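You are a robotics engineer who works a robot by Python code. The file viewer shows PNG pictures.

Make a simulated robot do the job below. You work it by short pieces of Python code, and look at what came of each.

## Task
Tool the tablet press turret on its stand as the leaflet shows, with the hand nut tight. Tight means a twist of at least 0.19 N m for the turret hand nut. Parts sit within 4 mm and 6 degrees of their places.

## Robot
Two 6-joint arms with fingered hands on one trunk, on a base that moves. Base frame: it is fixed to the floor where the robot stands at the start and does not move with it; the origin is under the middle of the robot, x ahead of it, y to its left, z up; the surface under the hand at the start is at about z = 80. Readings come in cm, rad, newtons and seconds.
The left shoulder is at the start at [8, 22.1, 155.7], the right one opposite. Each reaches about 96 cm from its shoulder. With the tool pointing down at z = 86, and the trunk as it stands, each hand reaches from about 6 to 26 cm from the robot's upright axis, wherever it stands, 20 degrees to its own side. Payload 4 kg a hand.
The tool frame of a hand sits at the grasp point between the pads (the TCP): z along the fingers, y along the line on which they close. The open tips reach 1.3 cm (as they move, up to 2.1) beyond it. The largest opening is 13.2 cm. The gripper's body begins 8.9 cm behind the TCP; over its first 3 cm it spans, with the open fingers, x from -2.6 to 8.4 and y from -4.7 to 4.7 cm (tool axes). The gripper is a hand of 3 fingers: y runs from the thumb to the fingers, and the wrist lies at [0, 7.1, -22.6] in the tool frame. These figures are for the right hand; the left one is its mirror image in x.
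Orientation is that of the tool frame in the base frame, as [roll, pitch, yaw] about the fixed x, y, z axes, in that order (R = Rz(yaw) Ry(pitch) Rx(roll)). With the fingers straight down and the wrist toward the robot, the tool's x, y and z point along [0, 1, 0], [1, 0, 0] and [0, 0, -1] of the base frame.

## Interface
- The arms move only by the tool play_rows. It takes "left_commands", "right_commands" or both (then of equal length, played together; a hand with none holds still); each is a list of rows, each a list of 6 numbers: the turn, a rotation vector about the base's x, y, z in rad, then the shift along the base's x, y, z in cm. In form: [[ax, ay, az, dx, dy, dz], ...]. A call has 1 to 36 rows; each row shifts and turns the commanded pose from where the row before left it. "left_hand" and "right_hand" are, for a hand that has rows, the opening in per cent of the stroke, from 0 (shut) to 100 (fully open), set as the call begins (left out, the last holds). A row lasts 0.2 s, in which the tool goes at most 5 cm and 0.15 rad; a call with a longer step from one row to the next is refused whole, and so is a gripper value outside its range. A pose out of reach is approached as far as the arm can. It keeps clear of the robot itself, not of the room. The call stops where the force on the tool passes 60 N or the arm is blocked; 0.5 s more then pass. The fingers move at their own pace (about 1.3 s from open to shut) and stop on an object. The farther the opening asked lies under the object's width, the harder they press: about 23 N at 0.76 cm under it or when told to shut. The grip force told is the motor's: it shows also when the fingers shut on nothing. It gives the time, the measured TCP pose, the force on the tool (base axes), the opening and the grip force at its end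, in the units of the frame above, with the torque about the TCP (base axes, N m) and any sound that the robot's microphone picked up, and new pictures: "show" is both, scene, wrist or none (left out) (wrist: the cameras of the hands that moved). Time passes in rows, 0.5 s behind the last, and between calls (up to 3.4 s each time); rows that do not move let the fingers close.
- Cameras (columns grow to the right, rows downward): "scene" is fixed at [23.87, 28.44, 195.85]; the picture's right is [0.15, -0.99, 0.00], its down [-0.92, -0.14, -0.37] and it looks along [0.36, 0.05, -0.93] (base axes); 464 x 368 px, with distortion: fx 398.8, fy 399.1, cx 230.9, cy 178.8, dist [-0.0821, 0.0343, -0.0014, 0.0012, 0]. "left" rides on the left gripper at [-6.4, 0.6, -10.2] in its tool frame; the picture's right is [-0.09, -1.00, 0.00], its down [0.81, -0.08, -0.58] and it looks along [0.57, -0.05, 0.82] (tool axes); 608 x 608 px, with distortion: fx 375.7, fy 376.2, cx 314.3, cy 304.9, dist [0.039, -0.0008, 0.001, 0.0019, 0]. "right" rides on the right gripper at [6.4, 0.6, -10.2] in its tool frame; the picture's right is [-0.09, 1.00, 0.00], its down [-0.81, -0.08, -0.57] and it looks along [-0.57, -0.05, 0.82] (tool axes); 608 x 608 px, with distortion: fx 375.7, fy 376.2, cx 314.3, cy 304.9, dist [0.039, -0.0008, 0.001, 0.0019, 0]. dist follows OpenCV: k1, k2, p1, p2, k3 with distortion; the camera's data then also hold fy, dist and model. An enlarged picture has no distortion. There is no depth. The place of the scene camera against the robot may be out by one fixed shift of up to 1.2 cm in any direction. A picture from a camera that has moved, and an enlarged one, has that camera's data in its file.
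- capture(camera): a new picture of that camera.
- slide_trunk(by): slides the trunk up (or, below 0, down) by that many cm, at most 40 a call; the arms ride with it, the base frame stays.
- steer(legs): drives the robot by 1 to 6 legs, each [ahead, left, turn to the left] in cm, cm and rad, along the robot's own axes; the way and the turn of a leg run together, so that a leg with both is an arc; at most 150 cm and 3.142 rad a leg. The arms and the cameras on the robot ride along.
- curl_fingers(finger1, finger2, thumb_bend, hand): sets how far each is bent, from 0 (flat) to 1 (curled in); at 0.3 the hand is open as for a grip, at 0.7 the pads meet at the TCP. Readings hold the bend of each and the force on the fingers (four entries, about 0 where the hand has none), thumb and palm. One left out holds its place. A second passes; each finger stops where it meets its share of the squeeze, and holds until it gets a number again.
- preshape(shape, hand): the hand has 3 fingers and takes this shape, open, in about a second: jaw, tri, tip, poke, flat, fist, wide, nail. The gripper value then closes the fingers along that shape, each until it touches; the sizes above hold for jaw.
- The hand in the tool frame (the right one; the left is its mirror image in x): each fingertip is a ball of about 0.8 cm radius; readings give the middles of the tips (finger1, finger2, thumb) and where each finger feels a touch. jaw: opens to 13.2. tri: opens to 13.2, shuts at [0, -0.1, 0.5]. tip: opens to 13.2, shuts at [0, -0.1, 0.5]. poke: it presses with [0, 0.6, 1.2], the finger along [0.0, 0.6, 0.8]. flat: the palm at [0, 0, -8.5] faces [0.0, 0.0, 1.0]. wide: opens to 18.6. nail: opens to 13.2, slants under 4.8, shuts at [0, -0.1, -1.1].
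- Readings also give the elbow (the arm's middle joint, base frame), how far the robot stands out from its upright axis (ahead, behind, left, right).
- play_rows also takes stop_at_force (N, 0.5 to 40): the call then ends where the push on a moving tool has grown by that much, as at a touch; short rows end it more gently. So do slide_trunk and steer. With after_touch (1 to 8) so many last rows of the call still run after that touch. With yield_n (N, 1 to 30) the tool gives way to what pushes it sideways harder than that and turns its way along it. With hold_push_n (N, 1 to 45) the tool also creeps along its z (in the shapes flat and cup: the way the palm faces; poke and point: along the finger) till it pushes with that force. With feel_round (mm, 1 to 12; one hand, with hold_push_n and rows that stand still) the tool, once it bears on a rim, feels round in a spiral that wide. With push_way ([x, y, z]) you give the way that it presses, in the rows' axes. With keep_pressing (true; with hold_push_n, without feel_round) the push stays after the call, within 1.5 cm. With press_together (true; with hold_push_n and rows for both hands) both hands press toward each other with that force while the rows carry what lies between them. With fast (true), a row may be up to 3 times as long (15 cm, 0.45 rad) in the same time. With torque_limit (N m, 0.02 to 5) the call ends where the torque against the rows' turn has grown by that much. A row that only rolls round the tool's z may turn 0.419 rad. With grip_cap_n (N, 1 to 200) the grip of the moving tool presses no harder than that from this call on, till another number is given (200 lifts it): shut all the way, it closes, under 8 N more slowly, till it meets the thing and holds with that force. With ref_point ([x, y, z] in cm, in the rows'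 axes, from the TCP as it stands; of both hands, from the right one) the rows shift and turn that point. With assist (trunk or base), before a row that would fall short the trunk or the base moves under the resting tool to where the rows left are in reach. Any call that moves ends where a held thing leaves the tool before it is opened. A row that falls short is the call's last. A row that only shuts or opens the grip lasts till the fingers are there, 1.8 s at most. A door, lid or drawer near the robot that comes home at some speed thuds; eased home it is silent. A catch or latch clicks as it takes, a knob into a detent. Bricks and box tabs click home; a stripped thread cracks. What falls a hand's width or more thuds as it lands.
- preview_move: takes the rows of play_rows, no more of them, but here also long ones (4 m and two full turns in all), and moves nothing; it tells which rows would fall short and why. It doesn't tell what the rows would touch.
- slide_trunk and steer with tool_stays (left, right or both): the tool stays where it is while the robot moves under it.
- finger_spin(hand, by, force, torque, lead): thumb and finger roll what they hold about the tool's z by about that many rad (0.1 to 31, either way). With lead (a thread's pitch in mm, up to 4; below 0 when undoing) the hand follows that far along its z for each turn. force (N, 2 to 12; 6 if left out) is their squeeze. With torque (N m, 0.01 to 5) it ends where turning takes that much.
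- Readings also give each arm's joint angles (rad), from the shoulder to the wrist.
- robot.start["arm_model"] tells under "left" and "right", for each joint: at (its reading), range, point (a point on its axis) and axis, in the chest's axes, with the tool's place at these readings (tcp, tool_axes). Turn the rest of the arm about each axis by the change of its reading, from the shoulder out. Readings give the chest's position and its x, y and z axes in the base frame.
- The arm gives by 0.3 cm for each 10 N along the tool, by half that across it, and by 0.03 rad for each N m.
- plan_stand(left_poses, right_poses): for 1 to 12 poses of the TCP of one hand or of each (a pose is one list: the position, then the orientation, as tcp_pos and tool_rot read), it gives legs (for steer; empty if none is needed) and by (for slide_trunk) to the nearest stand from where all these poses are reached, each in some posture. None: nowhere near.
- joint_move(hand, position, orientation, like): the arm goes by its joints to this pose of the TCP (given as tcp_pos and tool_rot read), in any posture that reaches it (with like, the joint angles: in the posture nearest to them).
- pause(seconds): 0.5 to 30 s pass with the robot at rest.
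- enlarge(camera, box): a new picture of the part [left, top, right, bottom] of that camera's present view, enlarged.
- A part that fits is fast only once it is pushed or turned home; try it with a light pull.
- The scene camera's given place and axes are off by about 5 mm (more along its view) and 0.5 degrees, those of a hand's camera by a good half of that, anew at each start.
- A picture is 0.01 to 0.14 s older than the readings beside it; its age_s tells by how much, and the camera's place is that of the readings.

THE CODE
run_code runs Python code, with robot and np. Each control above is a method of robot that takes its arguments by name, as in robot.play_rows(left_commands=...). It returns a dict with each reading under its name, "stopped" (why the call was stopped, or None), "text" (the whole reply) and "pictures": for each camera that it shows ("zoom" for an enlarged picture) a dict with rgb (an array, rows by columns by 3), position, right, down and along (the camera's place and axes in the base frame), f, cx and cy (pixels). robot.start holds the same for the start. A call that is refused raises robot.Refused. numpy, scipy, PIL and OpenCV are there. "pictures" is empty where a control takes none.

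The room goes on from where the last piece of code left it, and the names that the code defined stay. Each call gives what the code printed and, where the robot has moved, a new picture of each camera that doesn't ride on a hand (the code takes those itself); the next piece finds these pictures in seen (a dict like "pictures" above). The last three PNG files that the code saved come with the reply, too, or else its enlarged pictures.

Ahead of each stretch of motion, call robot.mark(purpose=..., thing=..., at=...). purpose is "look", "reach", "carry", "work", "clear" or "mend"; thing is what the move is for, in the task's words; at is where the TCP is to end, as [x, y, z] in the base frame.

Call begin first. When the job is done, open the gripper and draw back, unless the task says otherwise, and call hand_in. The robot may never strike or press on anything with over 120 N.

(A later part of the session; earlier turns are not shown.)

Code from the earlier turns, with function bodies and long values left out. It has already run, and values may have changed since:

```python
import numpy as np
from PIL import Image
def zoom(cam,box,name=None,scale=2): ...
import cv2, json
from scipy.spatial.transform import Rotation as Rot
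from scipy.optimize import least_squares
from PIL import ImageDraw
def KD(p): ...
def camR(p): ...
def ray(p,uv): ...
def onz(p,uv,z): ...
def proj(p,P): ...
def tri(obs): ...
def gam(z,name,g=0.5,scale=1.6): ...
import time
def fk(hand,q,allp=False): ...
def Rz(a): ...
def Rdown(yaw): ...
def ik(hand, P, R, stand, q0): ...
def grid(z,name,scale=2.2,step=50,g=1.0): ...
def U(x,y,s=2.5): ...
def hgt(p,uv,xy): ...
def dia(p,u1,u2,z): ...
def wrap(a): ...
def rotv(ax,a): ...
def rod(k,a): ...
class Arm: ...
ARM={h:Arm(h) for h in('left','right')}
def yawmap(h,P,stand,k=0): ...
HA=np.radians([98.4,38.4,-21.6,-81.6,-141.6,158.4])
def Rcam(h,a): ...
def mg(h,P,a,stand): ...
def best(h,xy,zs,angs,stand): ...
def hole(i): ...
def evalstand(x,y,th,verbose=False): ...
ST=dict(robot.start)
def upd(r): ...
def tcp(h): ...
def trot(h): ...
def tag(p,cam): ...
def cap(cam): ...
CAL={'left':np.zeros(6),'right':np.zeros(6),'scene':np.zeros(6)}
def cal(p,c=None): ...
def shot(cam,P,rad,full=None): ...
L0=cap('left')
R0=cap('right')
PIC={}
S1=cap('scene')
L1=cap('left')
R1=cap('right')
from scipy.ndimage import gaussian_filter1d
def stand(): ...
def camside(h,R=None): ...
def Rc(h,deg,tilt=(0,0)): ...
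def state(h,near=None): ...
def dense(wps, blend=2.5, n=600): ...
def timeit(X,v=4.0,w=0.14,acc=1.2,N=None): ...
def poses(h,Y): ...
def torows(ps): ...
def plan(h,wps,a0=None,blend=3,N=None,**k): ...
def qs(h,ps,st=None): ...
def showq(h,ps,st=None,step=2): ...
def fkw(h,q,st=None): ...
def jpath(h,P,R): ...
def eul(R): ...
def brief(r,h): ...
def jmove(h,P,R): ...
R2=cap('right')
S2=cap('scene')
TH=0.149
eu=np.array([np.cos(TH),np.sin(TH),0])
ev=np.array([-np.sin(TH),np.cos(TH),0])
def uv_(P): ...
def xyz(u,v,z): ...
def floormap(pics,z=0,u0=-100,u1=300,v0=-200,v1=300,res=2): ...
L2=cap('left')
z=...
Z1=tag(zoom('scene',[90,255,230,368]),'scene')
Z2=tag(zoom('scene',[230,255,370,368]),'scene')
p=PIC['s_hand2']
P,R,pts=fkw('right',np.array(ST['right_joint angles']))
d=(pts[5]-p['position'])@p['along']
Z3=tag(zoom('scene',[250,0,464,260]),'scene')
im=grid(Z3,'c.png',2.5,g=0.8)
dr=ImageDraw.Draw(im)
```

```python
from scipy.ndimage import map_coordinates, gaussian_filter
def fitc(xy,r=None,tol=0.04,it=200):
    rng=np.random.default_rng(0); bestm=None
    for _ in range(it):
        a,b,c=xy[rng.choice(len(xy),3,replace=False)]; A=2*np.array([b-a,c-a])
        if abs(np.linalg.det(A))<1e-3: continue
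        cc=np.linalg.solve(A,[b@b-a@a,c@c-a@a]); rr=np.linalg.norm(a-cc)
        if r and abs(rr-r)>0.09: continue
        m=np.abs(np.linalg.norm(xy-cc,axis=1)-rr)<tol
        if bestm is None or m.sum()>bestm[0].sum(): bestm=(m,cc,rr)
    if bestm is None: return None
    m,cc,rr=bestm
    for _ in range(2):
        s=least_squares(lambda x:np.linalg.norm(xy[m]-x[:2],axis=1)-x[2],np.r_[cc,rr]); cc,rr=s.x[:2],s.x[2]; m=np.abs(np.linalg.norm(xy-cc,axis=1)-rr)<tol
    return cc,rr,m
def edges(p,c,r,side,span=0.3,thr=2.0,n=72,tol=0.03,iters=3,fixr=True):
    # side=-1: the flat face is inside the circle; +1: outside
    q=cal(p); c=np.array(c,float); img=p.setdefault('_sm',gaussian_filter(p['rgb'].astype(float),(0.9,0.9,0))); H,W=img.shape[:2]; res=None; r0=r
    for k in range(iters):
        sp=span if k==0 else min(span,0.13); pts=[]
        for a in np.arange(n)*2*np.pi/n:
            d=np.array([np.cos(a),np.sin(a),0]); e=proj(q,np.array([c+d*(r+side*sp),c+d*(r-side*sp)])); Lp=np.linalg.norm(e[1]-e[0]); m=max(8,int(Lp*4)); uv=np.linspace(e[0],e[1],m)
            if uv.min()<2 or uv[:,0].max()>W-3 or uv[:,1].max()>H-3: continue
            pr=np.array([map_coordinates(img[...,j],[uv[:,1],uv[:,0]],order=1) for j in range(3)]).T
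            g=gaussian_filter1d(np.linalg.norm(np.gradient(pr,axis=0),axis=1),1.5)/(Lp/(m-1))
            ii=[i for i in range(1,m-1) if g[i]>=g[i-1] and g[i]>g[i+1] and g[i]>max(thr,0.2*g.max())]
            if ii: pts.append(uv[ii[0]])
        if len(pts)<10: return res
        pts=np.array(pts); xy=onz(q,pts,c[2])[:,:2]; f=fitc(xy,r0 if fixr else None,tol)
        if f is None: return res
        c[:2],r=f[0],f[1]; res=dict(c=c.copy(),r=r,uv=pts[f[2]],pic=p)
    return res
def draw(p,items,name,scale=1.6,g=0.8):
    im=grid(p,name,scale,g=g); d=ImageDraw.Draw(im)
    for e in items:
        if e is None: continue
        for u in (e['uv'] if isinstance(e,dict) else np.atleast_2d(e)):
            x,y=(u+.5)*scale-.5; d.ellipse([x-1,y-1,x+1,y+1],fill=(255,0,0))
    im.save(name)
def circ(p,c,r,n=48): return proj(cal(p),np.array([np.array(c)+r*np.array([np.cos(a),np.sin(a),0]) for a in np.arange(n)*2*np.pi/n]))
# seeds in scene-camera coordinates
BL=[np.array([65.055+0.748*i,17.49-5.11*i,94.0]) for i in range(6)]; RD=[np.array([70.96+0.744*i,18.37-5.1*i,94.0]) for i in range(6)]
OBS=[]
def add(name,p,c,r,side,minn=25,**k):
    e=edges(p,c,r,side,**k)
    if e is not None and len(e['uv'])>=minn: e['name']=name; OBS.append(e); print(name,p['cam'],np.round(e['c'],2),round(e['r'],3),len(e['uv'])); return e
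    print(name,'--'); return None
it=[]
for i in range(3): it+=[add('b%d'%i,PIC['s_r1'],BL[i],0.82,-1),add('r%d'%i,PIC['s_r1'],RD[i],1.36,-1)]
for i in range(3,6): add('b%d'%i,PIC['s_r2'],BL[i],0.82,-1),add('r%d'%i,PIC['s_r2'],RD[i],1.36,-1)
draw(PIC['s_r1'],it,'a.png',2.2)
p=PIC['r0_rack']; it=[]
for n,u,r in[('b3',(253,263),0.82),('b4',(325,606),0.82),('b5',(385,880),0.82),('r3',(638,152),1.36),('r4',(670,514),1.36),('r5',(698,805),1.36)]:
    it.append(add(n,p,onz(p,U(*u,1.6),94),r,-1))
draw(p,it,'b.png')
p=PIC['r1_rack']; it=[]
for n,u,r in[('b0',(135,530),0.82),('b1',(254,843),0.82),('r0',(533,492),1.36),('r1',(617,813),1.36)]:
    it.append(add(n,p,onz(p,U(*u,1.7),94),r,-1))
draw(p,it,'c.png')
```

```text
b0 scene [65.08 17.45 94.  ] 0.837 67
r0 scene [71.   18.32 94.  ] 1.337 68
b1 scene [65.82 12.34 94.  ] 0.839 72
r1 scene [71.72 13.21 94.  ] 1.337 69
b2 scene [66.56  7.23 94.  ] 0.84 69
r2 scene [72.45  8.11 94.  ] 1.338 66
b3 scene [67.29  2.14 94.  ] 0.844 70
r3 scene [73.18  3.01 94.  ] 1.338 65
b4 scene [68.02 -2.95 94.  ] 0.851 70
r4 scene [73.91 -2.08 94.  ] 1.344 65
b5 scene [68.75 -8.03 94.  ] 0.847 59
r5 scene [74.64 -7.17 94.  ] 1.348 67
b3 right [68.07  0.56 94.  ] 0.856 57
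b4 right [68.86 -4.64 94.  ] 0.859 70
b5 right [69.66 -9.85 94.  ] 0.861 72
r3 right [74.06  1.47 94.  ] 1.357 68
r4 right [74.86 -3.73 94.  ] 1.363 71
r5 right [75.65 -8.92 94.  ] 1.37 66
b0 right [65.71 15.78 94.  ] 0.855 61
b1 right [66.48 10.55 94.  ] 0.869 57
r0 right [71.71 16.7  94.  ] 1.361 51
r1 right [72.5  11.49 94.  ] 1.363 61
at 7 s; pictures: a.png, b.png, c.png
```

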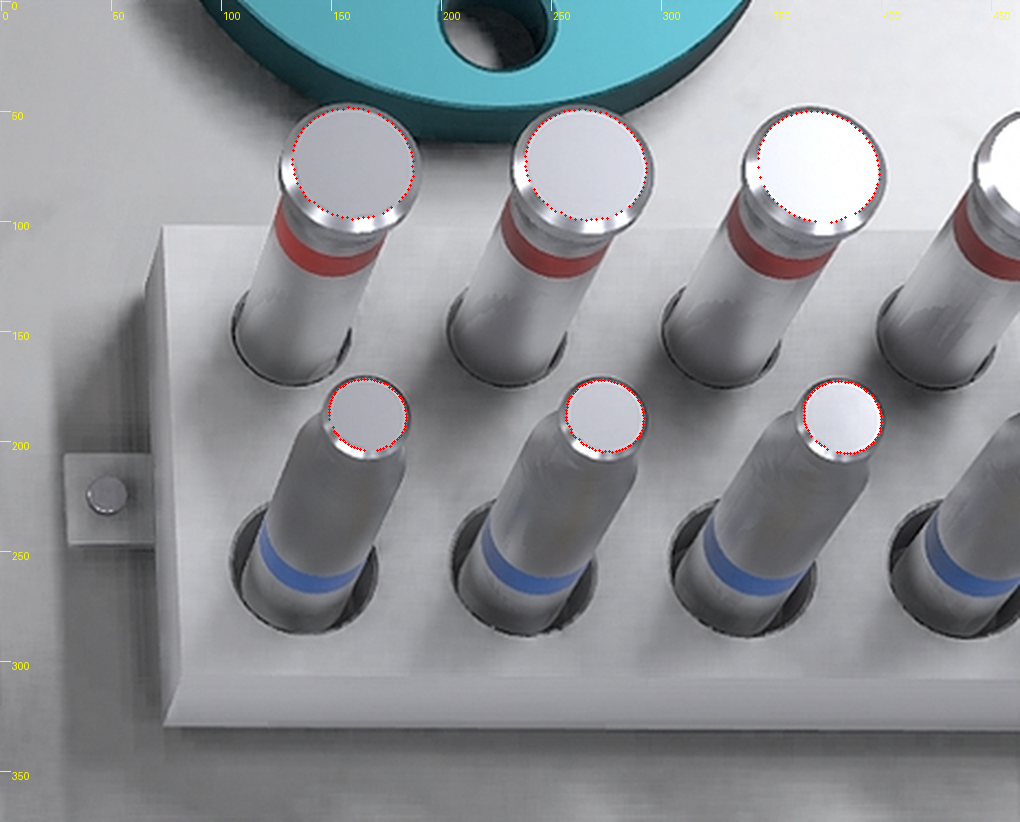

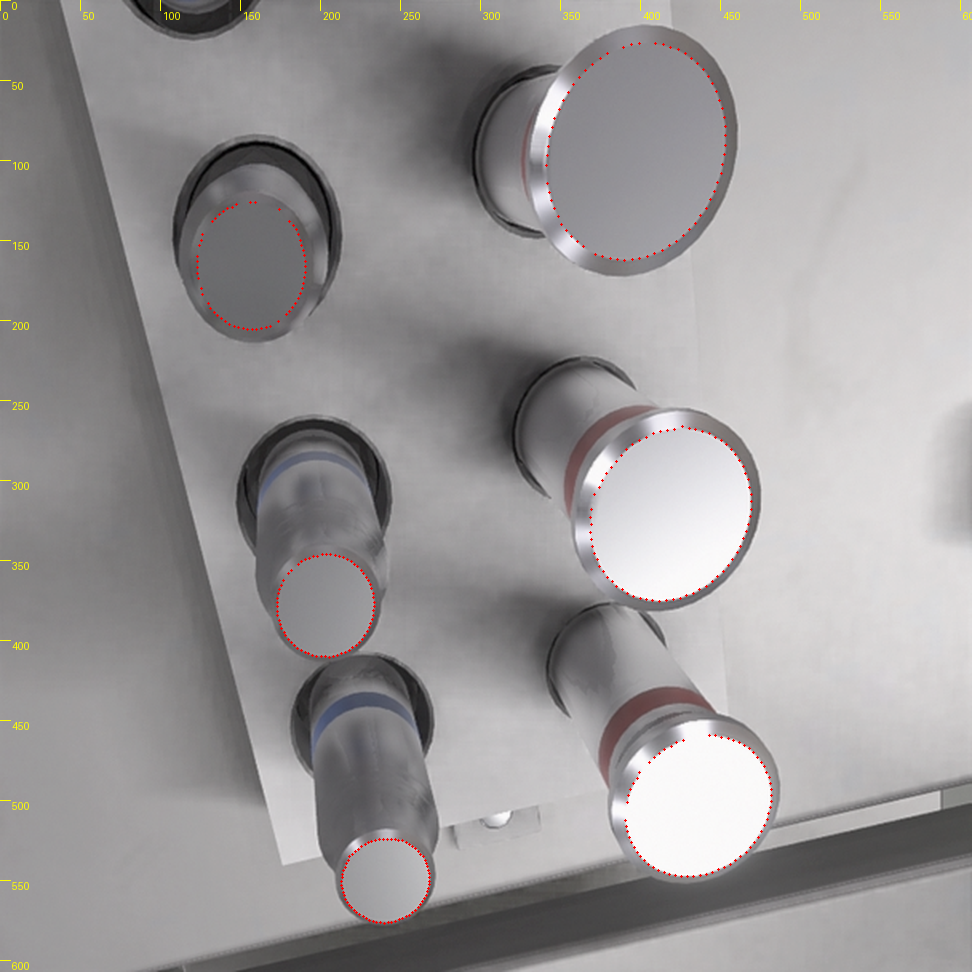

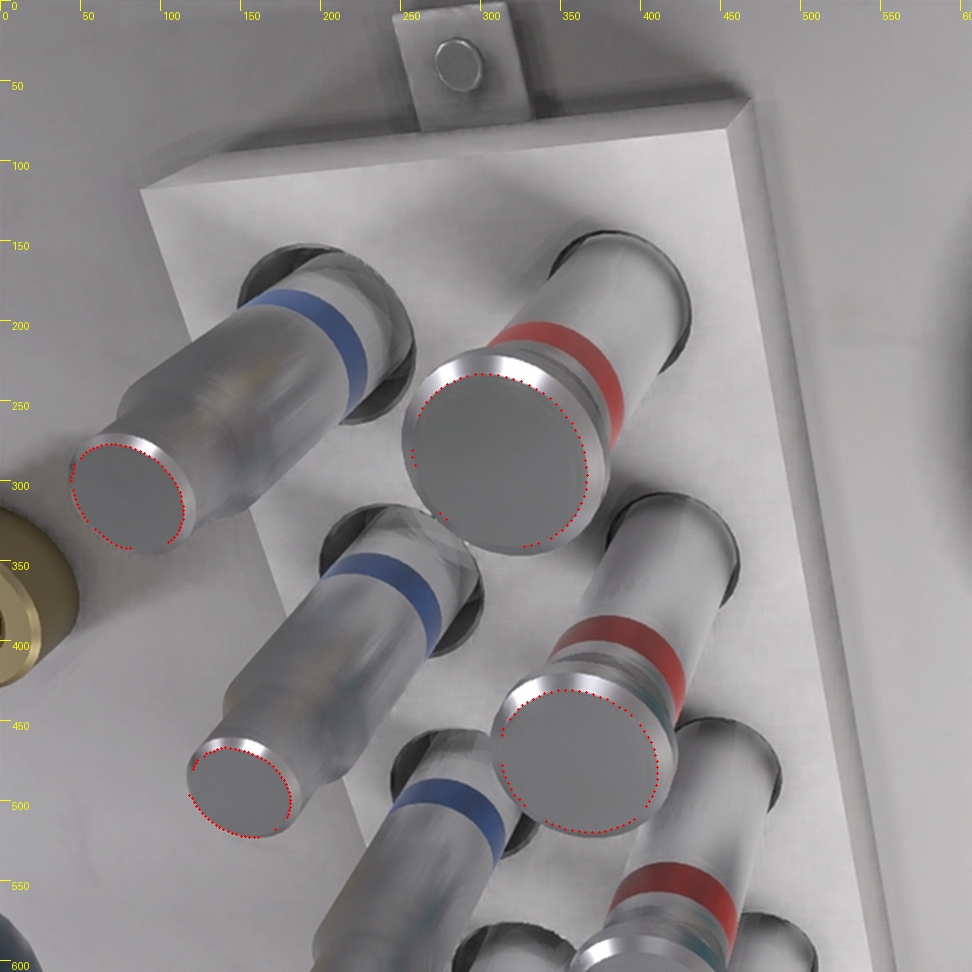

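```python
CAL['scene'][:3]=[0.75,-1.6,0]
def seedadd(name,p,u,z,r,side,s,**k): return add(name,p,onz(cal(p),U(*u,s),z),r,side,**k)
p=PIC['s_teal']; TE={}
for i,u in enumerate([(565,210),(347,328),(367,564),(609,682),(829,558),(802,322)]): TE[i]=seedadd('t%d'%i,p,u,82.3,1.52,1,2.5)
TEo=add('tO',p,np.mean([TE[i]['c'] for i in range(6)],0),8.3,-1,fixr=False,span=0.35)
it=[]
for k in('r1_teal','r2_teal'):
    it=[add('t%d'%i,PIC[k],TE[i]['c'],TE[i]['r'],1,span=0.5) for i in range(6)]
    if k=='r2_teal': draw(PIC[k],it,'a.png')
p=PIC['s_tur']; HB={}
for i,u in enumerate([(314,477),(448,263),(709,265),(839,480),(708,700),(441,700)]): HB[i]=seedadd('h%d'%i,p,u,83.4,1.8,1,2.5)
draw(p,list(HB.values()),'b.png',2.2)
it=[add('h%d'%i,PIC['r2_tur'],HB[i]['c'],HB[i]['r'],1,span=0.5) for i in(2,3)]
draw(PIC['r2_tur'],it,'c.png')
DS={}
for i,u in enumerate([(234,177),(691-464,180),(231,553-374),(707-464,559-374)]): DS[i]=seedadd('d%d'%i,PIC['s_die%d'%i],u,82.3,1.75,-1,1,span=0.25)
for k,i in(('r0_die',3),('r1_die3',3),('r1_die2',2),('r1_top',1),('r2_die',1)):
    if DS[i]: add('d%d'%i,PIC[k],DS[i]['c'],DS[i]['r'],-1,span=0.3)
```

```text
t0 scene [93.01 14.28 82.3 ] 1.5 72
t1 scene [89.37 18.72 82.3 ] 1.502 71
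t2 scene [83.68 17.76 82.3 ] 1.501 72
t3 scene [81.65 12.36 82.3 ] 1.5 71
t4 scene [85.3   7.92 82.3 ] 1.499 72
t5 scene [90.98  8.89 82.3 ] 1.5 72
tO scene [87.35 13.36 82.3 ] 8.192 52
t0 right [93.32 14.22 82.3 ] 1.517 72
t1 right [89.57 18.7  82.3 ] 1.518 72
t2 right [83.82 17.69 82.3 ] 1.52 72
t3 right [81.81 12.2  82.3 ] 1.521 72
t4 right [85.56  7.71 82.3 ] 1.52 72
t5 right [91.32  8.72 82.3 ] 1.519 72
t0 right [93.73 13.96 82.3 ] 1.52 72
t1 right [89.99 18.45 82.3 ] 1.521 72
t2 right [84.24 17.46 82.3 ] 1.519 72
t3 --
t4 --
t5 --
h0 scene [57.33 40.67 83.4 ] 1.831 59
h1 scene [62.71 38.54 83.4 ] 1.83 44
h2 scene [63.53 32.8  83.4 ] 1.828 62
h3 scene [58.98 29.2  83.4 ] 1.828 72
h4 scene [53.6  31.33 83.4 ] 1.83 69
h5 scene [52.77 37.07 83.4 ] 1.831 66
h2 right [63.51 32.69 83.4 ] 1.847 64
h3 --
d0 scene [57.6  53.63 82.3 ] 1.785 50
d1 scene [73.52 27.19 82.3 ] 1.727 62
d2 scene [55.71  8.84 82.3 ] 1.732 69
d3 scene [ 53.5 -13.2  82.3] 1.73 71
d3 right [ 53.37 -13.52  82.3 ] 1.805 26
d3 --
d2 right [55.48  8.53 82.3 ] 1.823 28
d1 right [73.34 27.19 82.3 ] 1.766 50
d1 right [73.77 27.02 82.3 ] 1.76 62
at 7 s; pictures: a.png, b.png, c.png
```

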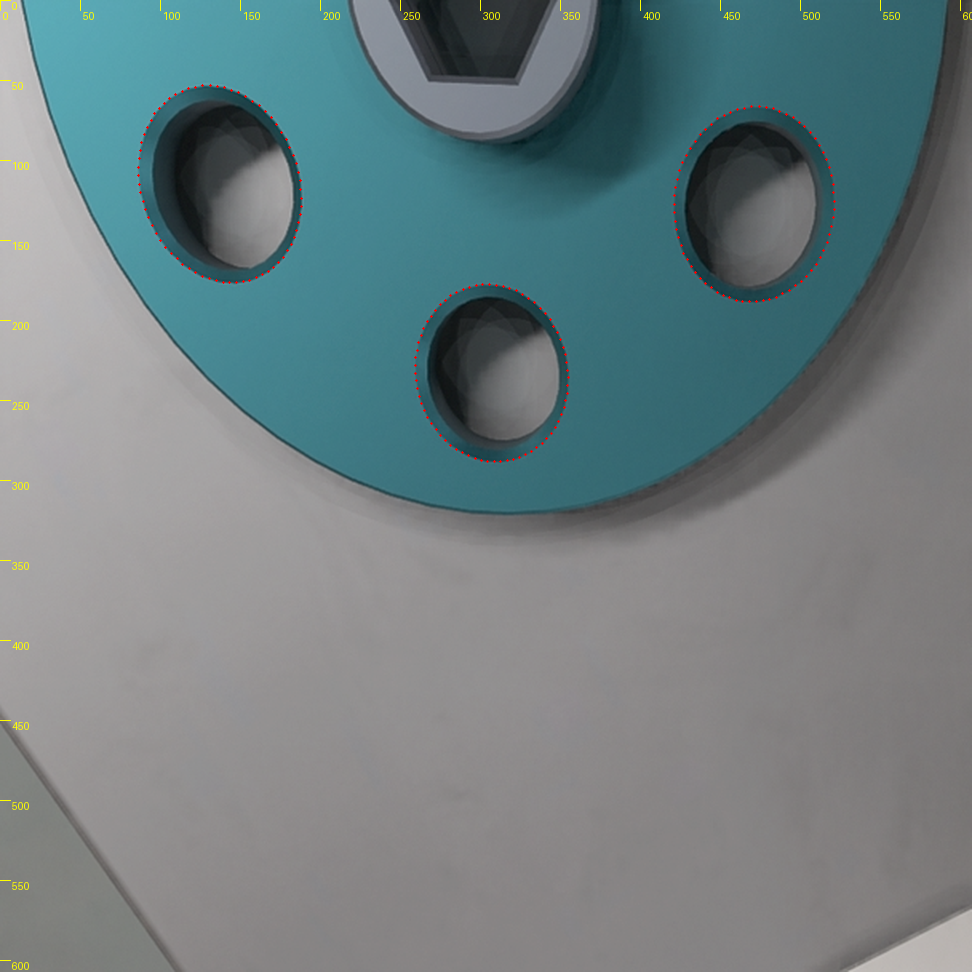

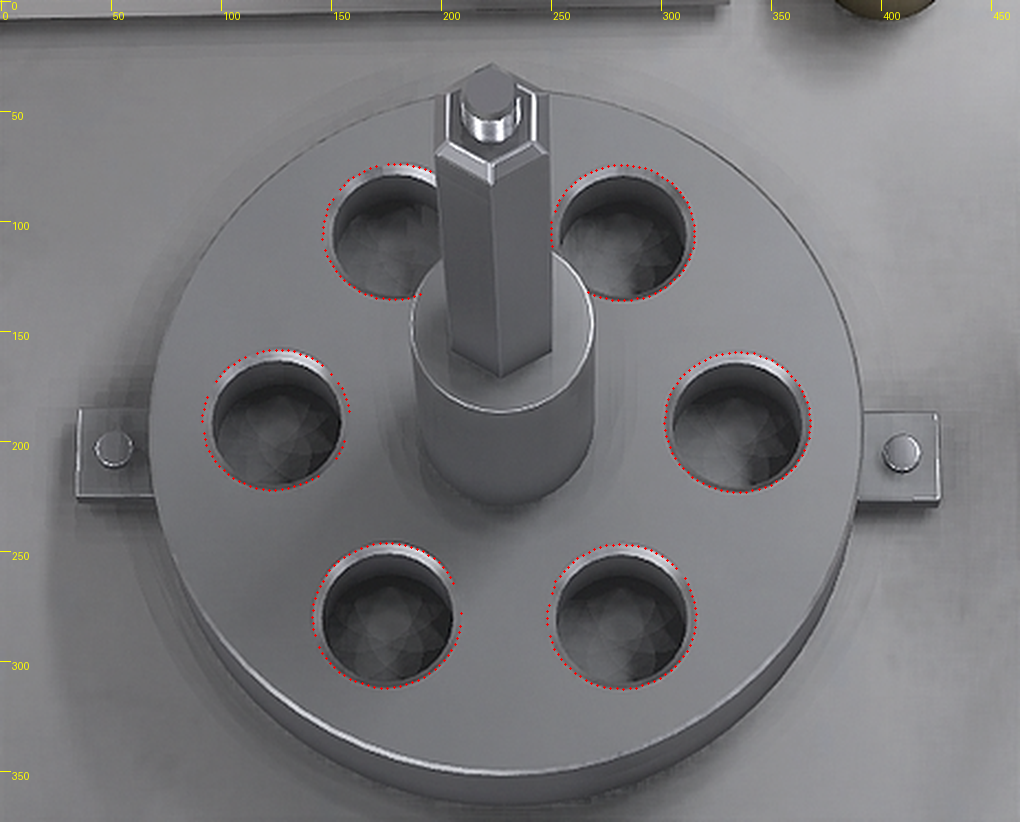

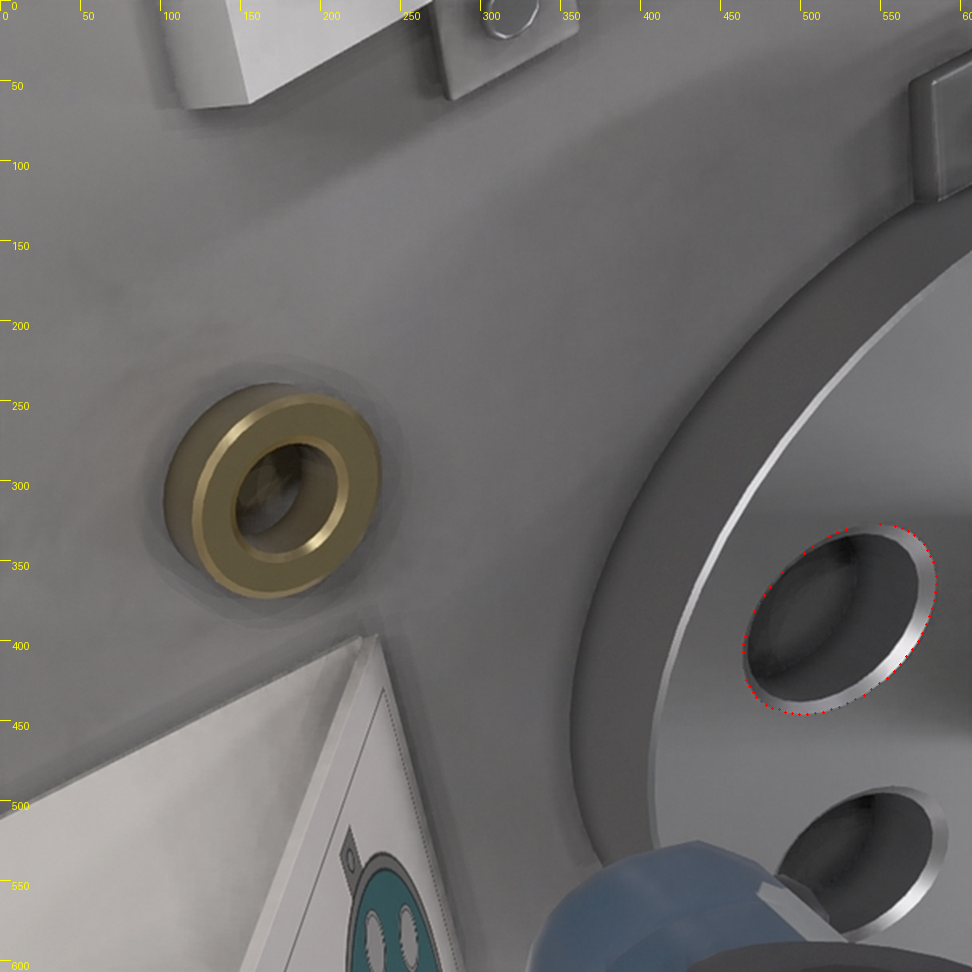

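```python
OBS=[e for e in OBS if not(e['name'][0]=='d' and len(e['uv'])<45) and e['name']!='tO' and e['name']!='d0']
GZ={'b':94.,'r':94.,'t':82.3,'h':83.4,'d':82.3,'p':83.}; POS={}; GR={}
def skey(p): return None if p['cam']=='scene' else (p['cam'],)+tuple(np.round(p['tcp'],1))
def BA(verbose=True,zprior=None):
    global GZ
    names=sorted({e['name'] for e in OBS}); groups=sorted({n[0] for n in names}); sts=sorted({skey(e['pic']) for e in OBS}-{None})
    cams=['scene','left','right']; x0=[]; ix={}
    def put(k,v): ix[k]=slice(len(x0),len(x0)+len(v)); x0.extend(v)
    for c in cams: put(c,CAL[c])
    for n in names: put(('n',n),POS.get(n,next(e['c'] for e in OBS if e['name']==n))[:2])
    for g in groups: put(('z',g),[GZ[g]]); put(('r',g),[GR.get(g,next(e['r'] for e in OBS if e['name'][0]==g))])
    for s in sts: put(s,np.zeros(6))
    put('bias',[0.,0.]); x0=np.array(x0,float)
    pre=[]
    for e in OBS:
        p=e['pic']; K,D=KD(p); uv=e['uv'][::3]; n=cv2.undistortPoints(uv.reshape(-1,1,2),K,D).reshape(-1,2); pre.append((e,np.c_[n,np.ones(len(n))],camR(p),skey(p),np.array(p['position']),p['f']))
    def res(x,det=False):
        out=[]; RC={c:Rot.from_rotvec(x[ix[c]][3:]).as_matrix() for c in cams}; RS={s:Rot.from_rotvec(x[ix[s]][3:]).as_matrix() for s in sts}
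        for e,n,R,s,pos,f in pre:
            p=e['pic']; c=x[ix[p['cam']]]; R=RC[p['cam']]@R; o=pos+(c[:3] if s is None else p['Rt']@c[:3])
            if s: R=R@RS[s]; o=o+x[ix[s]][:3]
            g=e['name'][0]; d=n@R; t=(x[ix['z',g]][0]-o[2])/d[:,2]; P=o[:2]+d[:,:2]*t[:,None]
            rr=np.linalg.norm(P-x[ix['n',e['name']]],axis=1)-x[ix['r',g]][0]; m=rr.mean()
            out.append(np.r_[(rr-m)/(0.05 if s is None else 0.035),m/0.02])
        if det: return out
        pr=[(x[ix['scene']]-[0.7,-1.3,0,0,0,0])/[1,1,1,.009,.009,.009],x[ix['left']]/[.25,.25,.25,.005,.005,.005],x[ix['right']]/[.25,.25,.25,.005,.005,.005],x[ix['bias']]]
        pr+=[x[ix[s]]/[.04,.04,.04,.001,.001,.001] for s in sts]
        for g,(z,sg) in (zprior or {}).items(): pr.append((x[ix['z',g]]-z)/sg)
        return np.concatenate(out+pr)
    s=least_squares(res,x0,loss='soft_l1',x_scale='jac',max_nfev=15); x=s.x; sd=np.sqrt(np.diag(np.linalg.pinv(s.jac.T@s.jac)))
    for c in cams: CAL[c]=x[ix[c]].copy()
    for g in groups: GZ[g]=x[ix['z',g]][0]; GR[g]=x[ix['r',g]][0]
    for n in names: POS[n]=np.r_[x[ix['n',n]],GZ[n[0]]]
    if verbose:
        for c in cams: print(c,np.round(CAL[c][:3],2),np.round(CAL[c][3:]*1000,1),'sd',np.round(sd[ix[c]][:3],2),np.round(sd[ix[c]][3:]*1000,1))
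        for g in groups: print(g,'z',round(GZ[g],2),'sd',np.round(sd[ix['z',g]],2),'r',round(GR[g],3),[(n,*np.round(POS[n][:2],2).tolist()) for n in names if n[0]==g],'sd',np.round(sd[ix['n',[n for n in names if n[0]==g][0]]],2))
        for k in sts: print(k[0],np.array(k[1:]),np.round(x[ix[k]][:3],2),np.round(x[ix[k]][3:]*1000,1))
        print('rms',np.sqrt(np.mean(np.concatenate(res(x,True))**2)))
t=time.time();BA();print(time.time()-t)
```

```text
scene [ 0.75 -1.6   0.02] [-0.  -0.   0.1] sd [0.44 0.48 0.46] [3.5 3.7 3.6]
left [-0. -0.  0.] [-0.  0.  0.] sd [0.25 0.25 0.25] [5. 5. 5.]
right [-0.01  0.02  0.17] [-0.1  0.1 -2. ] sd [0.14 0.18 0.32] [3.4 3.8 3.7]
b z 94.02 sd [0.39] r 1.921 [('b0', 65.09, 17.48), ('b1', 65.72, 12.37), ('b2', 66.53, 7.25), ('b3', 67.29, 2.16), ('b4', 68.01, -2.95), ('b5', 68.84, -8.04)] sd [0.24 0.32]
d z 82.29 sd [0.4] r 1.732 [('d1', 73.53, 27.19), ('d2', 55.72, 8.84), ('d3', 53.51, -13.21)] sd [0.19 0.11]
h z 83.47 sd [0.41] r 1.831 [('h0', 57.33, 40.67), ('h1', 62.71, 38.53), ('h2', 63.49, 32.8), ('h3', 58.98, 29.2), ('h4', 53.6, 31.33), ('h5', 52.77, 37.07)] sd [0.2  0.17]
r z 94.24 sd [0.4] r 2.014 [('r0', 71.09, 18.37), ('r1', 71.75, 13.18), ('r2', 72.48, 8.08), ('r3', 73.28, 2.97), ('r4', 73.93, -2.12), ('r5', 74.89, -7.89)] sd [0.22 0.27]
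t z 82.31 sd [0.42] r 1.506 [('t0', 93.09, 14.28), ('t1', 89.41, 18.72), ('t2', 83.71, 17.75), ('t3', 81.67, 12.34), ('t4', 85.34, 7.9), ('t5', 91.03, 8.87)] sd [0.22 0.12]
right [ 68.1  -4.1 112.8] [-0.04  0.02 -0.14] [-0.8 -1.3 -0.1]
right [ 80.2  20.3 112.8] [-0.05  0.   -0.18] [-0.3 -1.6  2.6]
right [ 88.   22.9 111.1] [-0.18  0.1  -0.08] [-1.8 -2.5  0.9]
rms 11.406679214283379
3.8105790615081787
at 7 s; pictures: none, as the robot has not moved
```

```python
def refit(e,z=None):
    z=GZ[e['name'][0]] if z is None else z; xy=onz(cal(e['pic']),e['uv'],z)[:,:2]
    s=least_squares(lambda x:np.linalg.norm(xy-x[:2],axis=1)-x[2],np.r_[xy.mean(0),1.]); e['c']=np.r_[s.x[:2],z]; e['r']=s.x[2]; return e
CAL['right'][:]=0; GZ={'b':94.,'r':94.,'t':82.3,'h':83.4,'d':82.3,'p':83.}; POS={}; GR={}
for e in OBS: refit(e)
BA();BA()
```

```text
scene [ 0.69 -1.47  0.11] [-0.4 -1.8  5.5] sd [0.34 0.33 0.55] [2.5 2.5 3.3]
left [ 0. -0. -0.] [-0. -0.  0.] sd [0.25 0.25 0.25] [5. 5. 5.]
right [-0.28  0.13  0.33] [-4.7 -0.9 -1.1] sd [0.12 0.13 0.47] [2.9 3.8 2.8]
b z 94.02 sd [0.51] r 0.845 [('b0', 65.98, 15.8), ('b1', 66.75, 10.66), ('b2', 67.52, 5.55), ('b3', 68.28, 0.45), ('b4', 69.05, -4.66), ('b5', 69.83, -9.77)] sd [0.13 0.1 ]
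d z 82.58 sd [0.54] r 1.733 [('d1', 73.51, 27.13), ('d2', 55.81, 8.72), ('d3', 53.73, -13.35)] sd [0.15 0.12]
h z 83.8 sd [0.54] r 1.824 [('h0', 57.22, 40.51), ('h1', 62.6, 38.41), ('h2', 63.45, 32.68), ('h3', 58.93, 29.08), ('h4', 53.56, 31.18), ('h5', 52.7, 36.9)] sd [0.18 0.18]
r z 94.0 sd [0.51] r 1.344 [('r0', 71.91, 16.69), ('r1', 72.68, 11.57), ('r2', 73.43, 6.45), ('r3', 74.19, 1.35), ('r4', 74.96, -3.77), ('r5', 75.74, -8.88)] sd [0.13 0.1 ]
t z 82.38 sd [0.54] r 1.501 [('t0', 93.19, 14.3), ('t1', 89.51, 18.72), ('t2', 83.83, 17.73), ('t3', 81.84, 12.31), ('t4', 85.53, 7.89), ('t5', 91.2, 8.89)] sd [0.18 0.11]
right [ 68.1  -4.1 112.8] [ 0.01  0.01 -0.07] [-0.6  0.1  0.1]
right [ 80.2  20.3 112.8] [-0.02 -0.06 -0.02] [-1.4 -3.5  0.4]
right [ 88.   22.9 111.1] [-0.11  0.04 -0.05] [-2.6 -3.9 -1.5]
rms 0.19034842416800224
scene [ 0.67 -1.43  0.17] [-0.6 -2.4  6.2] sd [0.28 0.32 0.52] [2.2 2.4 3.2]
left [ 0.  0. -0.] [0. 0. 0.] sd [0.25 0.25 0.25] [5. 5. 5.]
right [-0.35  0.17  0.32] [-5.9 -1.5 -0.9] sd [0.1  0.1  0.47] [2.6 3.5 2.8]
b z 94.04 sd [0.49] r 0.846 [('b0', 66.03, 15.77), ('b1', 66.8, 10.63), ('b2', 67.58, 5.51), ('b3', 68.35, 0.41), ('b4', 69.12, -4.7), ('b5', 69.89, -9.81)] sd [0.08 0.07]
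d z 82.58 sd [0.5] r 1.735 [('d1', 73.56, 27.11), ('d2', 55.86, 8.68), ('d3', 53.79, -13.42)] sd [0.1  0.07]
h z 83.79 sd [0.5] r 1.825 [('h0', 57.25, 40.49), ('h1', 62.64, 38.39), ('h2', 63.5, 32.66), ('h3', 58.98, 29.05), ('h4', 53.59, 31.15), ('h5', 52.73, 36.87)] sd [0.13 0.14]
r z 94.02 sd [0.49] r 1.344 [('r0', 71.96, 16.67), ('r1', 72.73, 11.54), ('r2', 73.49, 6.42), ('r3', 74.25, 1.31), ('r4', 75.03, -3.81), ('r5', 75.81, -8.92)] sd [0.08 0.06]
t z 82.38 sd [0.5] r 1.502 [('t0', 93.28, 14.27), ('t1', 89.58, 18.7), ('t2', 83.9, 17.71), ('t3', 81.91, 12.28), ('t4', 85.6, 7.86), ('t5', 91.29, 8.86)] sd [0.11 0.08]
right [ 68.1  -4.1 112.8] [ 0.02  0.01 -0.04] [-0.4  0.2  0.2]
right [ 80.2  20.3 112.8] [-0.04 -0.03  0.02] [-0.5 -2.8  0.5]
right [ 88.   22.9 111.1] [-0.04  0.03  0.01] [-1.3 -2.7 -1.5]
rms 0.18080075861861172
at 7 s; pictures: none, as the robot has not moved
```

```python
p=PIC['r1_rack']; b=POS['b0']; r_=POS['r0']
its=[circ(p,b-[0,0,.13],0.97),circ(p,b-[0,0,2.3],1.27),circ(p,b-[0,0,9.8],1.73),circ(p,r_-[0,0,.27],1.59),circ(p,r_-[0,0,9.8],1.43),circ(p,POS['b1']-[0,0,2.0],0.97),circ(p,POS['b1']-[0,0,2.8],1.27)]
draw(p,its,'a.png',1.9)
p=PIC['s_hand']; P=np.array([80.21,20.26,112.83]); R=Rot.from_euler('xyz',[-3.14,0.003,1.72]).as_matrix()
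tp=[(0,-7.47,.39),(1.24,7.38,.53),(6.4,.6,-10.2),(0,0,-8.5),(-2.8,0,-10),(-4.5,0,-10),(-4.5,0,-13),(2.8,0,-10),(0,-4.7,-9),(0,-4.7,-12),(0,7.1,-22.6)]
im=grid(p,'b.png',2.5,g=0.8); d=ImageDraw.Draw(im)
for t in tp:
    u=(proj(cal(p),P+R@np.array(t))+.5)*2.5; d.ellipse([u[0]-3,u[1]-3,u[0]+3,u[1]+3],fill=(255,0,0)); d.text((u[0]+5,u[1]),str(t),fill=(255,255,0))
im.save('b.png')
# fingertips in the right camera
p=R2; its=[]
for t in ST['right_fingertips']:
    c=p['tcp']+p['Rt']@np.array(t); q=cal(p); dd=c-q['position']; dd/=np.linalg.norm(dd); a=np.cross(dd,[0,0,1]); a/=np.linalg.norm(a); b2=np.cross(dd,a)
    its.append(proj(q,np.array([c+0.8*(a*np.cos(k)+b2*np.sin(k)) for k in np.arange(0,6.28,.2)])))
draw(p,its,'c.png',1.8)
```

```text
at 7 s; pictures: a.png, b.png, c.png
```

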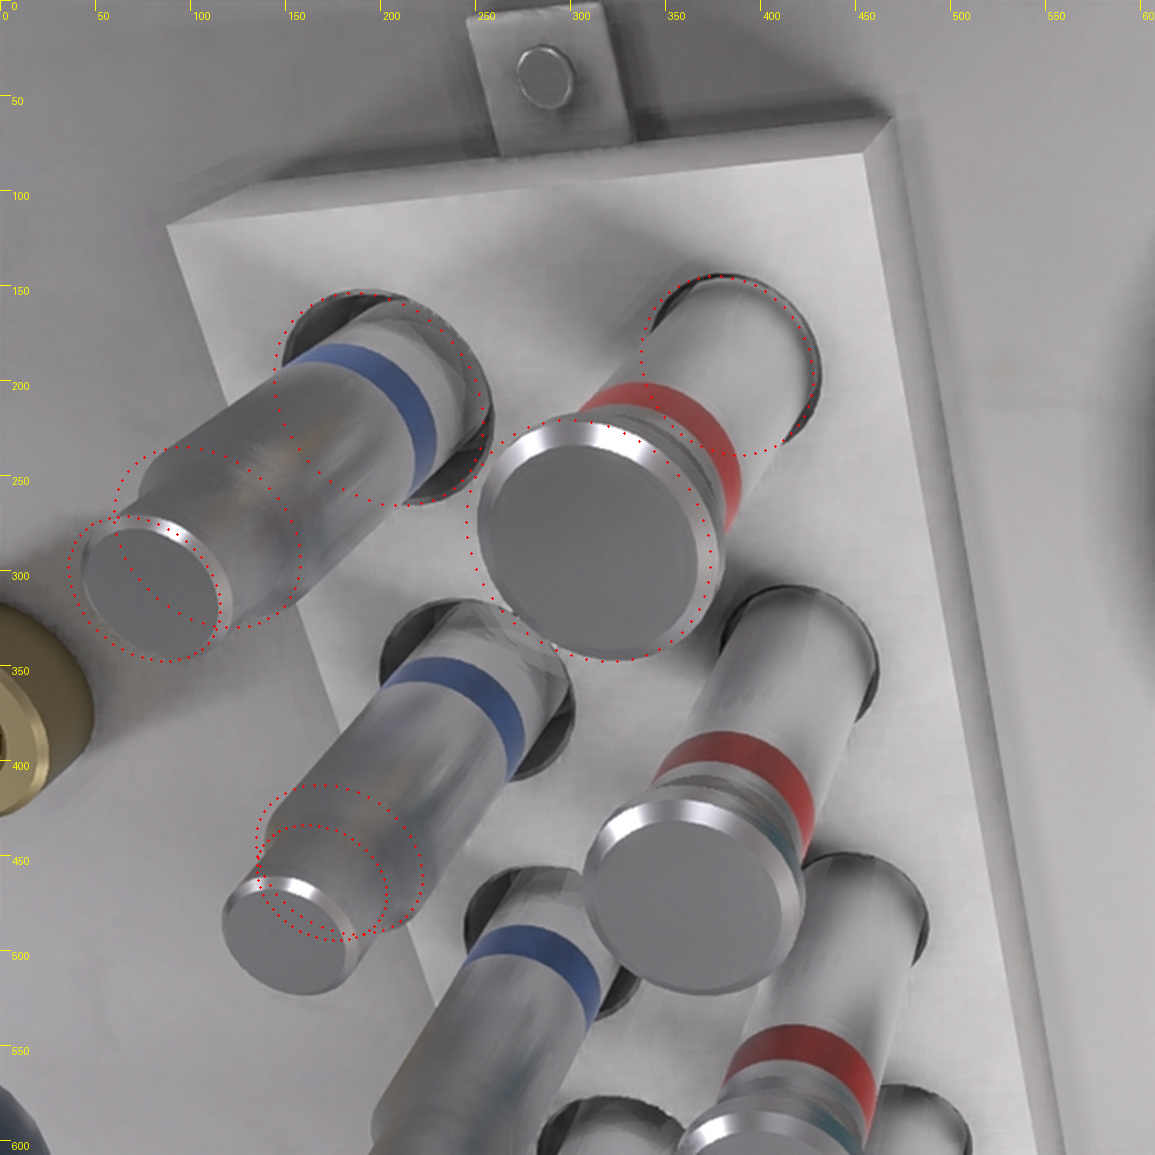

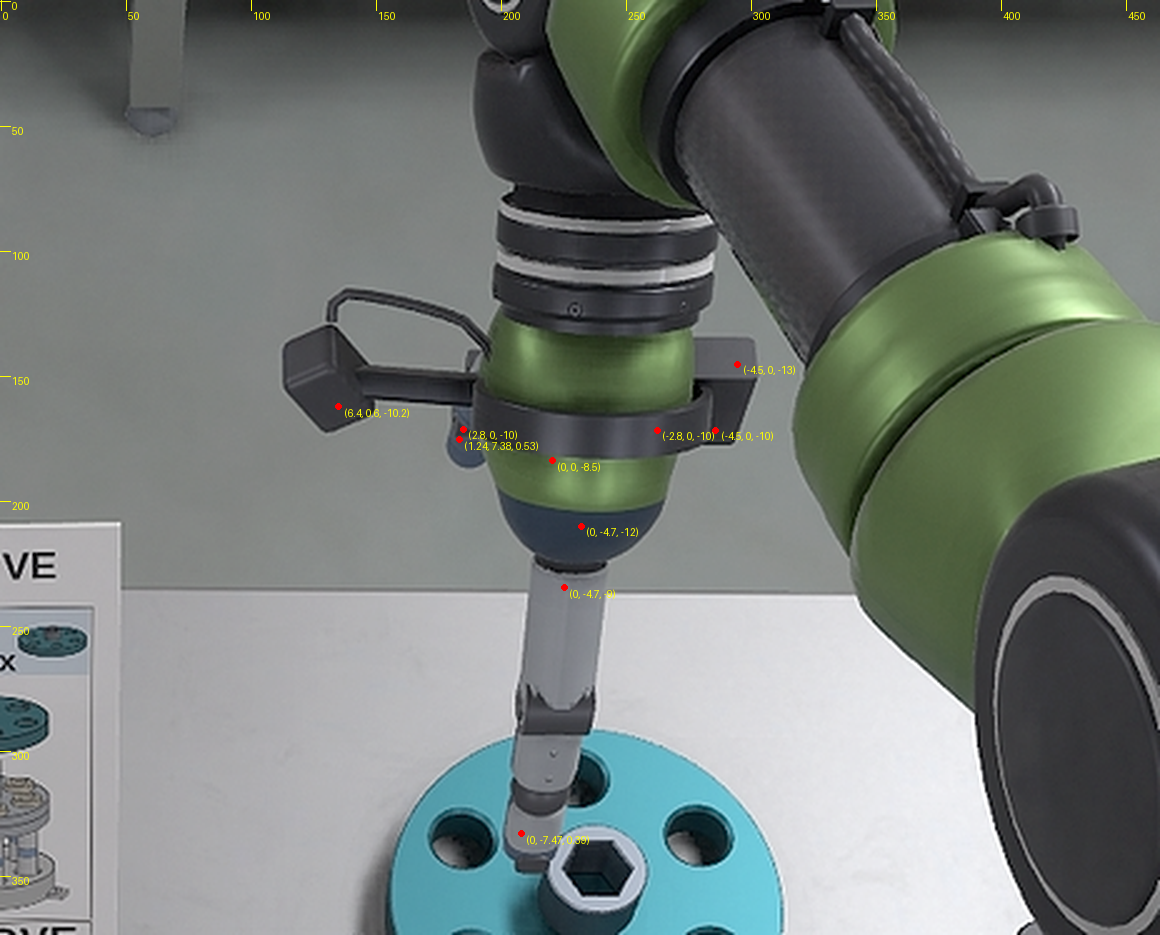

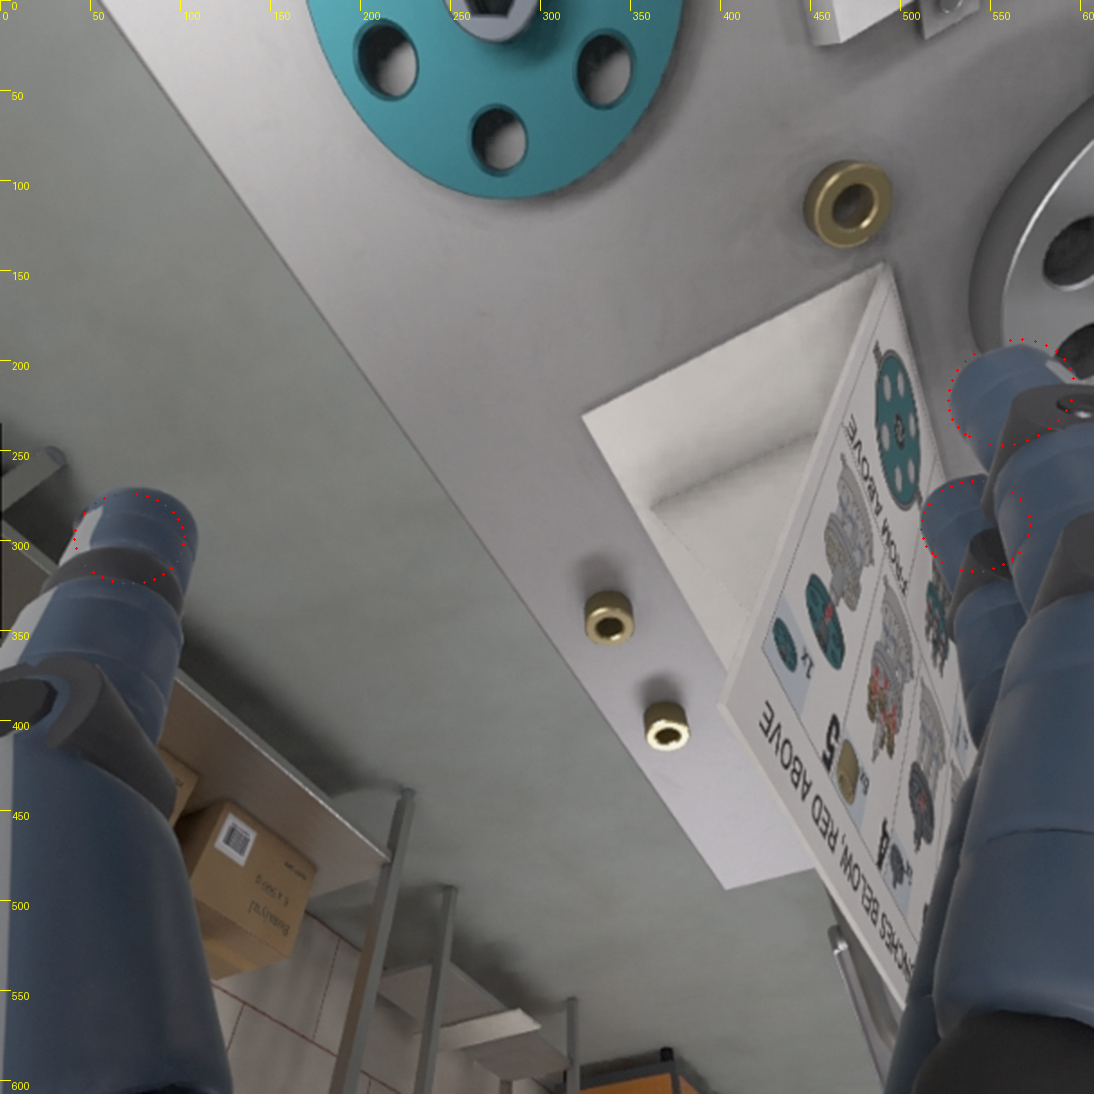

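```python
def tcenter():
    H=np.array([POS['h%d'%i] for i in range(6)]); c=H.mean(0); a=np.mean([wrap(np.arctan2(*(H[i]-c)[1::-1])-HA[i]) for i in range(6)]); return c,HA+a,np.mean(np.linalg.norm(H-c,axis=1))
TC,HANG,PCR=tcenter(); print(TC,np.degrees(HANG),PCR)
def HP(i): return TC[:2]+5.8*np.array([np.cos(HANG[i]),np.sin(HANG[i])])
CY={}   # upright cylinders: x,y,r,z0,z1
def setc(n,xy,r,z0,z1): CY[n]=np.array([xy[0],xy[1],r,z0,z1],float)
for i in range(6): setc('b%d'%i,POS['b%d'%i],1.27,80,94); setc('r%d'%i,POS['r%d'%i],1.6,80,94)
setc('base',TC,9,80,83.6); setc('collar',TC,2.2,80,91.4); setc('hex',TC,1.42,80,105.1); setc('stud',TC,.6,80,106.5)
setc('teal',(87.6,13.3),8.4,80,82.4); setc('tealhub',(87.6,13.3),2.2,80,85.5); setc('nut',(88.2,-6.7),2.4,80,82.6)
setc('dt',(49.7,69.6),8.4,80,83.3); setc('dthub',(49.7,69.6),2.2,80,89)
for n,xy in(('d0',(57.5,53.5)),('d1',POS['d1']),('d2',POS['d2']),('d3',POS['d3']),('dA',(93.5,50.3)),('dB',(92.3,63.6))): setc(n,xy,1.9,80,82.4)
def box(c,ax,half): return (np.array(c,float),np.array(ax,float),np.array(half,float))
lb=np.array([71.6,31.0,80]); lt=np.array([86.6,34.0,105.3]); lv=np.array([-0.168,0.986,0]); up=lt-lb; up-=lv*(up@lv); LL=np.linalg.norm(up); up/=LL
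rc=np.mean([POS['b%d'%i] for i in range(6)]+[POS['r%d'%i] for i in range(6)],0)
BX={'leaflet':box(lb+up*LL/2+lv*21.5,[lv,up,np.cross(lv,up)],[21.8,LL/2,0.4]),'rack':box([rc[0],rc[1],82.1],[eu,ev,[0,0,1]],[5.8,16,2.1]),
    'bench':box(xyz(75.8,-30,77),[eu,ev,[0,0,1]],[30.3,110,3]),'panel':box(xyz(100,-60,98),[eu,ev,[0,0,1]],[8,35,18]),'trolley':box(xyz(77,140,55),[eu,ev,[0,0,1]],[23,40,55]),
    'strut':box(xyz(86,43,85),[eu,ev,[0,0,1]],[8,12,5])}
def line(a,b,r,step=0.7):
    a=np.array(a,float);b=np.array(b,float); n=max(2,int(np.linalg.norm(b-a)/step)+1); return np.c_[np.linspace(a,b,n),np.full(n,r)]
def handsph(h,op):
    y=op/2+0.8; zt=0.5+0.8*(1-((y-4.1)/3.3)**2); S=[]
    for x,sg in((1.2,1),(-1.2,1),(0,-1)):
        pts=[(x,sg*y,zt),(x,sg*(y+0.9*(7.4-y)/5.5),zt-1.7),(x,sg*(4.0+(y-1.8)*0.42),zt-4.0),(x,sg*3.7,-8.5)]
        S+=[line(pts[0],pts[1],0.82),line(pts[1],pts[2],0.92),line(pts[2],pts[3],1.0)]
    S+=[line((0,-2,-11.3),(0,2,-11.3),2.8),line((0,-1,-13),(0,2,-13),2.9),line((3,.6,-11.3),(7,.6,-11.3),0.8),np.array([[7,.6,-11,1.7]]),line((-4,0,-11),(-4,0,-12.8),0.7),line((0,1.5,-15.5),(0,7.1,-22.6),3.6,1.5),np.array([[0,7.1,-22.6,5.0]])]
    S=np.concatenate(S)
    if h=='left': S[:,0]*=-1
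    return S
def bodysph(h,P,R,op,st,q=None,held=None):
    S=handsph(h,op)
    if held is not None: S=np.r_[S,held]
    S=np.c_[P+S[:,:3]@R.T,S[:,3]]
    if q is not None and not np.isnan(q[0]):
        pts=fkw(h,q,st)[2]; f=(pts[5]-pts[3])/np.linalg.norm(pts[5]-pts[3])
        S=np.r_[S,line(pts[5]-f*3,pts[5]-f*6,3.9,1.5),line(pts[5]-f*7,pts[5]-f*19,2.9,1.5),line(pts[5]-f*21,pts[3],4.8,2),np.r_[pts[3],6.8][None],line(pts[3],pts[1],5,3)]
    return S
def dists(S,skip=()):
    out={}
    for n,c in CY.items():
        if n in skip: continue
        dr=np.hypot(S[:,0]-c[0],S[:,1]-c[1])-c[2]; dz=np.maximum(S[:,2]-c[4],c[3]-S[:,2]); out[n]=np.min(np.hypot(np.maximum(dr,0),np.maximum(dz,0))+np.minimum(np.maximum(dr,dz),0)-S[:,3])
    for n,(c,ax,hf) in BX.items():
        if n in skip: continue
        d=np.abs((S[:,:3]-c)@ax.T)-hf; out[n]=np.min(np.linalg.norm(np.maximum(d,0),axis=1)+np.minimum(d.max(1),0)-S[:,3])
    return out
def other(h): return 'left' if h=='right' else 'right'
def cursph(h): return bodysph(h,tcp(h),trot(h),ST[h+'_opening'],stand(),np.array(ST[h+'_joint angles']))
def sdist(A,B): return np.min(np.linalg.norm(A[:,None,:3]-B[None,:,:3],axis=2)-A[:,None,3]-B[None,:,3])
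def subdiv(ps,k=3):
    out=[ps[0]]
    for a,b in zip(ps[:-1],ps[1:]):
        rv=Rot.from_matrix(b[1]@a[1].T).as_rotvec()
        for t in np.arange(1,k+1)/k: out.append((a[0]+(b[0]-a[0])*t,Rot.from_rotvec(rv*t).as_matrix()@a[1]))
    return out
def check(h,ps,op,held=None,skip=(),st=None,ops=None,show=2.0,quiet=False):
    st=st or stand(); D=subdiv(ps); Q=qs(h,D,st); mins={}; O=None if ops is None else subdiv(ops); oc=cursph(other(h))
    for k,((P,R),q) in enumerate(zip(D,Q)):
        S=bodysph(h,P,R,op(k/3) if callable(op) else op,st,q,held); d=dists(S,skip)
        if O is not None: oc=bodysph(other(h),*O[k],5,st,qs(other(h),[O[k]],st)[0])
        d['other arm']=sdist(S[::2],oc[::2])-3
        for n,v in d.items():
            if n not in mins or v<mins[n][0]: mins[n]=(v,k/3)
    m=np.array([ARM[h].margin(q) for q in Q]); jump=np.nanmax(np.abs(np.diff(Q,axis=0)))*3 if len(Q)>1 else 0
    if not quiet: print(h,'rows',len(ps)-1,'joint margin',np.round(m.min(),2),'at',round(np.argmin(m)/3,1),'elbow min',np.round(np.min(Q[:,3]),2),'max joint step',round(jump,2),'near:',{n:(round(float(v),2),round(k,1)) for n,(v,k) in sorted(mins.items(),key=lambda t:t[1][0]) if v<show})
    return m.min(),min(v for v,k in mins.values())
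def pct(cm): return float(np.clip(cm/13.2*100,0,100))
def run(h,ps,op=None,extra=0,**k):
    rows=torows(ps)+[[0.]*6]*extra; a={h+'_commands':rows}
    if op is not None: a[h+'_hand']=pct(op)
    r=upd(robot.play_rows(**a,**k)); brief(r,h); return r
def grasp_tcp(h,xy,z,deg,off=0.14):
    R=Rc(h,deg); return np.r_[np.array(xy[:2])-(R@[0,off,0])[:2],z,deg]
g=grasp_tcp('right',POS['b5'],91.2,-127)
ps=plan('right',[g+[0,0,12,0],g+[0,0,6.5,0]],blend=6); check('right',ps,lambda k:max(4.3,13.2-2*k))
ps2=poses('right',timeit(dense([g+[0,0,6.5,0],g]))); check('right',ps2,4.3)
print(robot.preview_move(right_commands=torows(ps))['text'])
```

```text
[58.115 34.768 83.789] [  98.615   38.615  -21.385  -81.385 -141.385  158.615] 5.785372990834182
right rows 14 joint margin 0.52 at 11.0 elbow min 0.82 max joint step 0.16 near: {'b4': (2.0, 14.0)}
right rows 5 joint margin 0.57 at 0.0 elbow min 1.48 max joint step 0.08 near: {'b4': (0.23, 3.3), 'b5': (0.97, 2.3), 'r5': (1.69, 5.0)}
every row is in reach
right fingertips at the last pose, as now bent (base frame): [[63.4, -6.3, 97.1], [64.8, -4.4, 97.1], [76.0, -14.3, 97.2]]
at 7 s; pictures: scene
```

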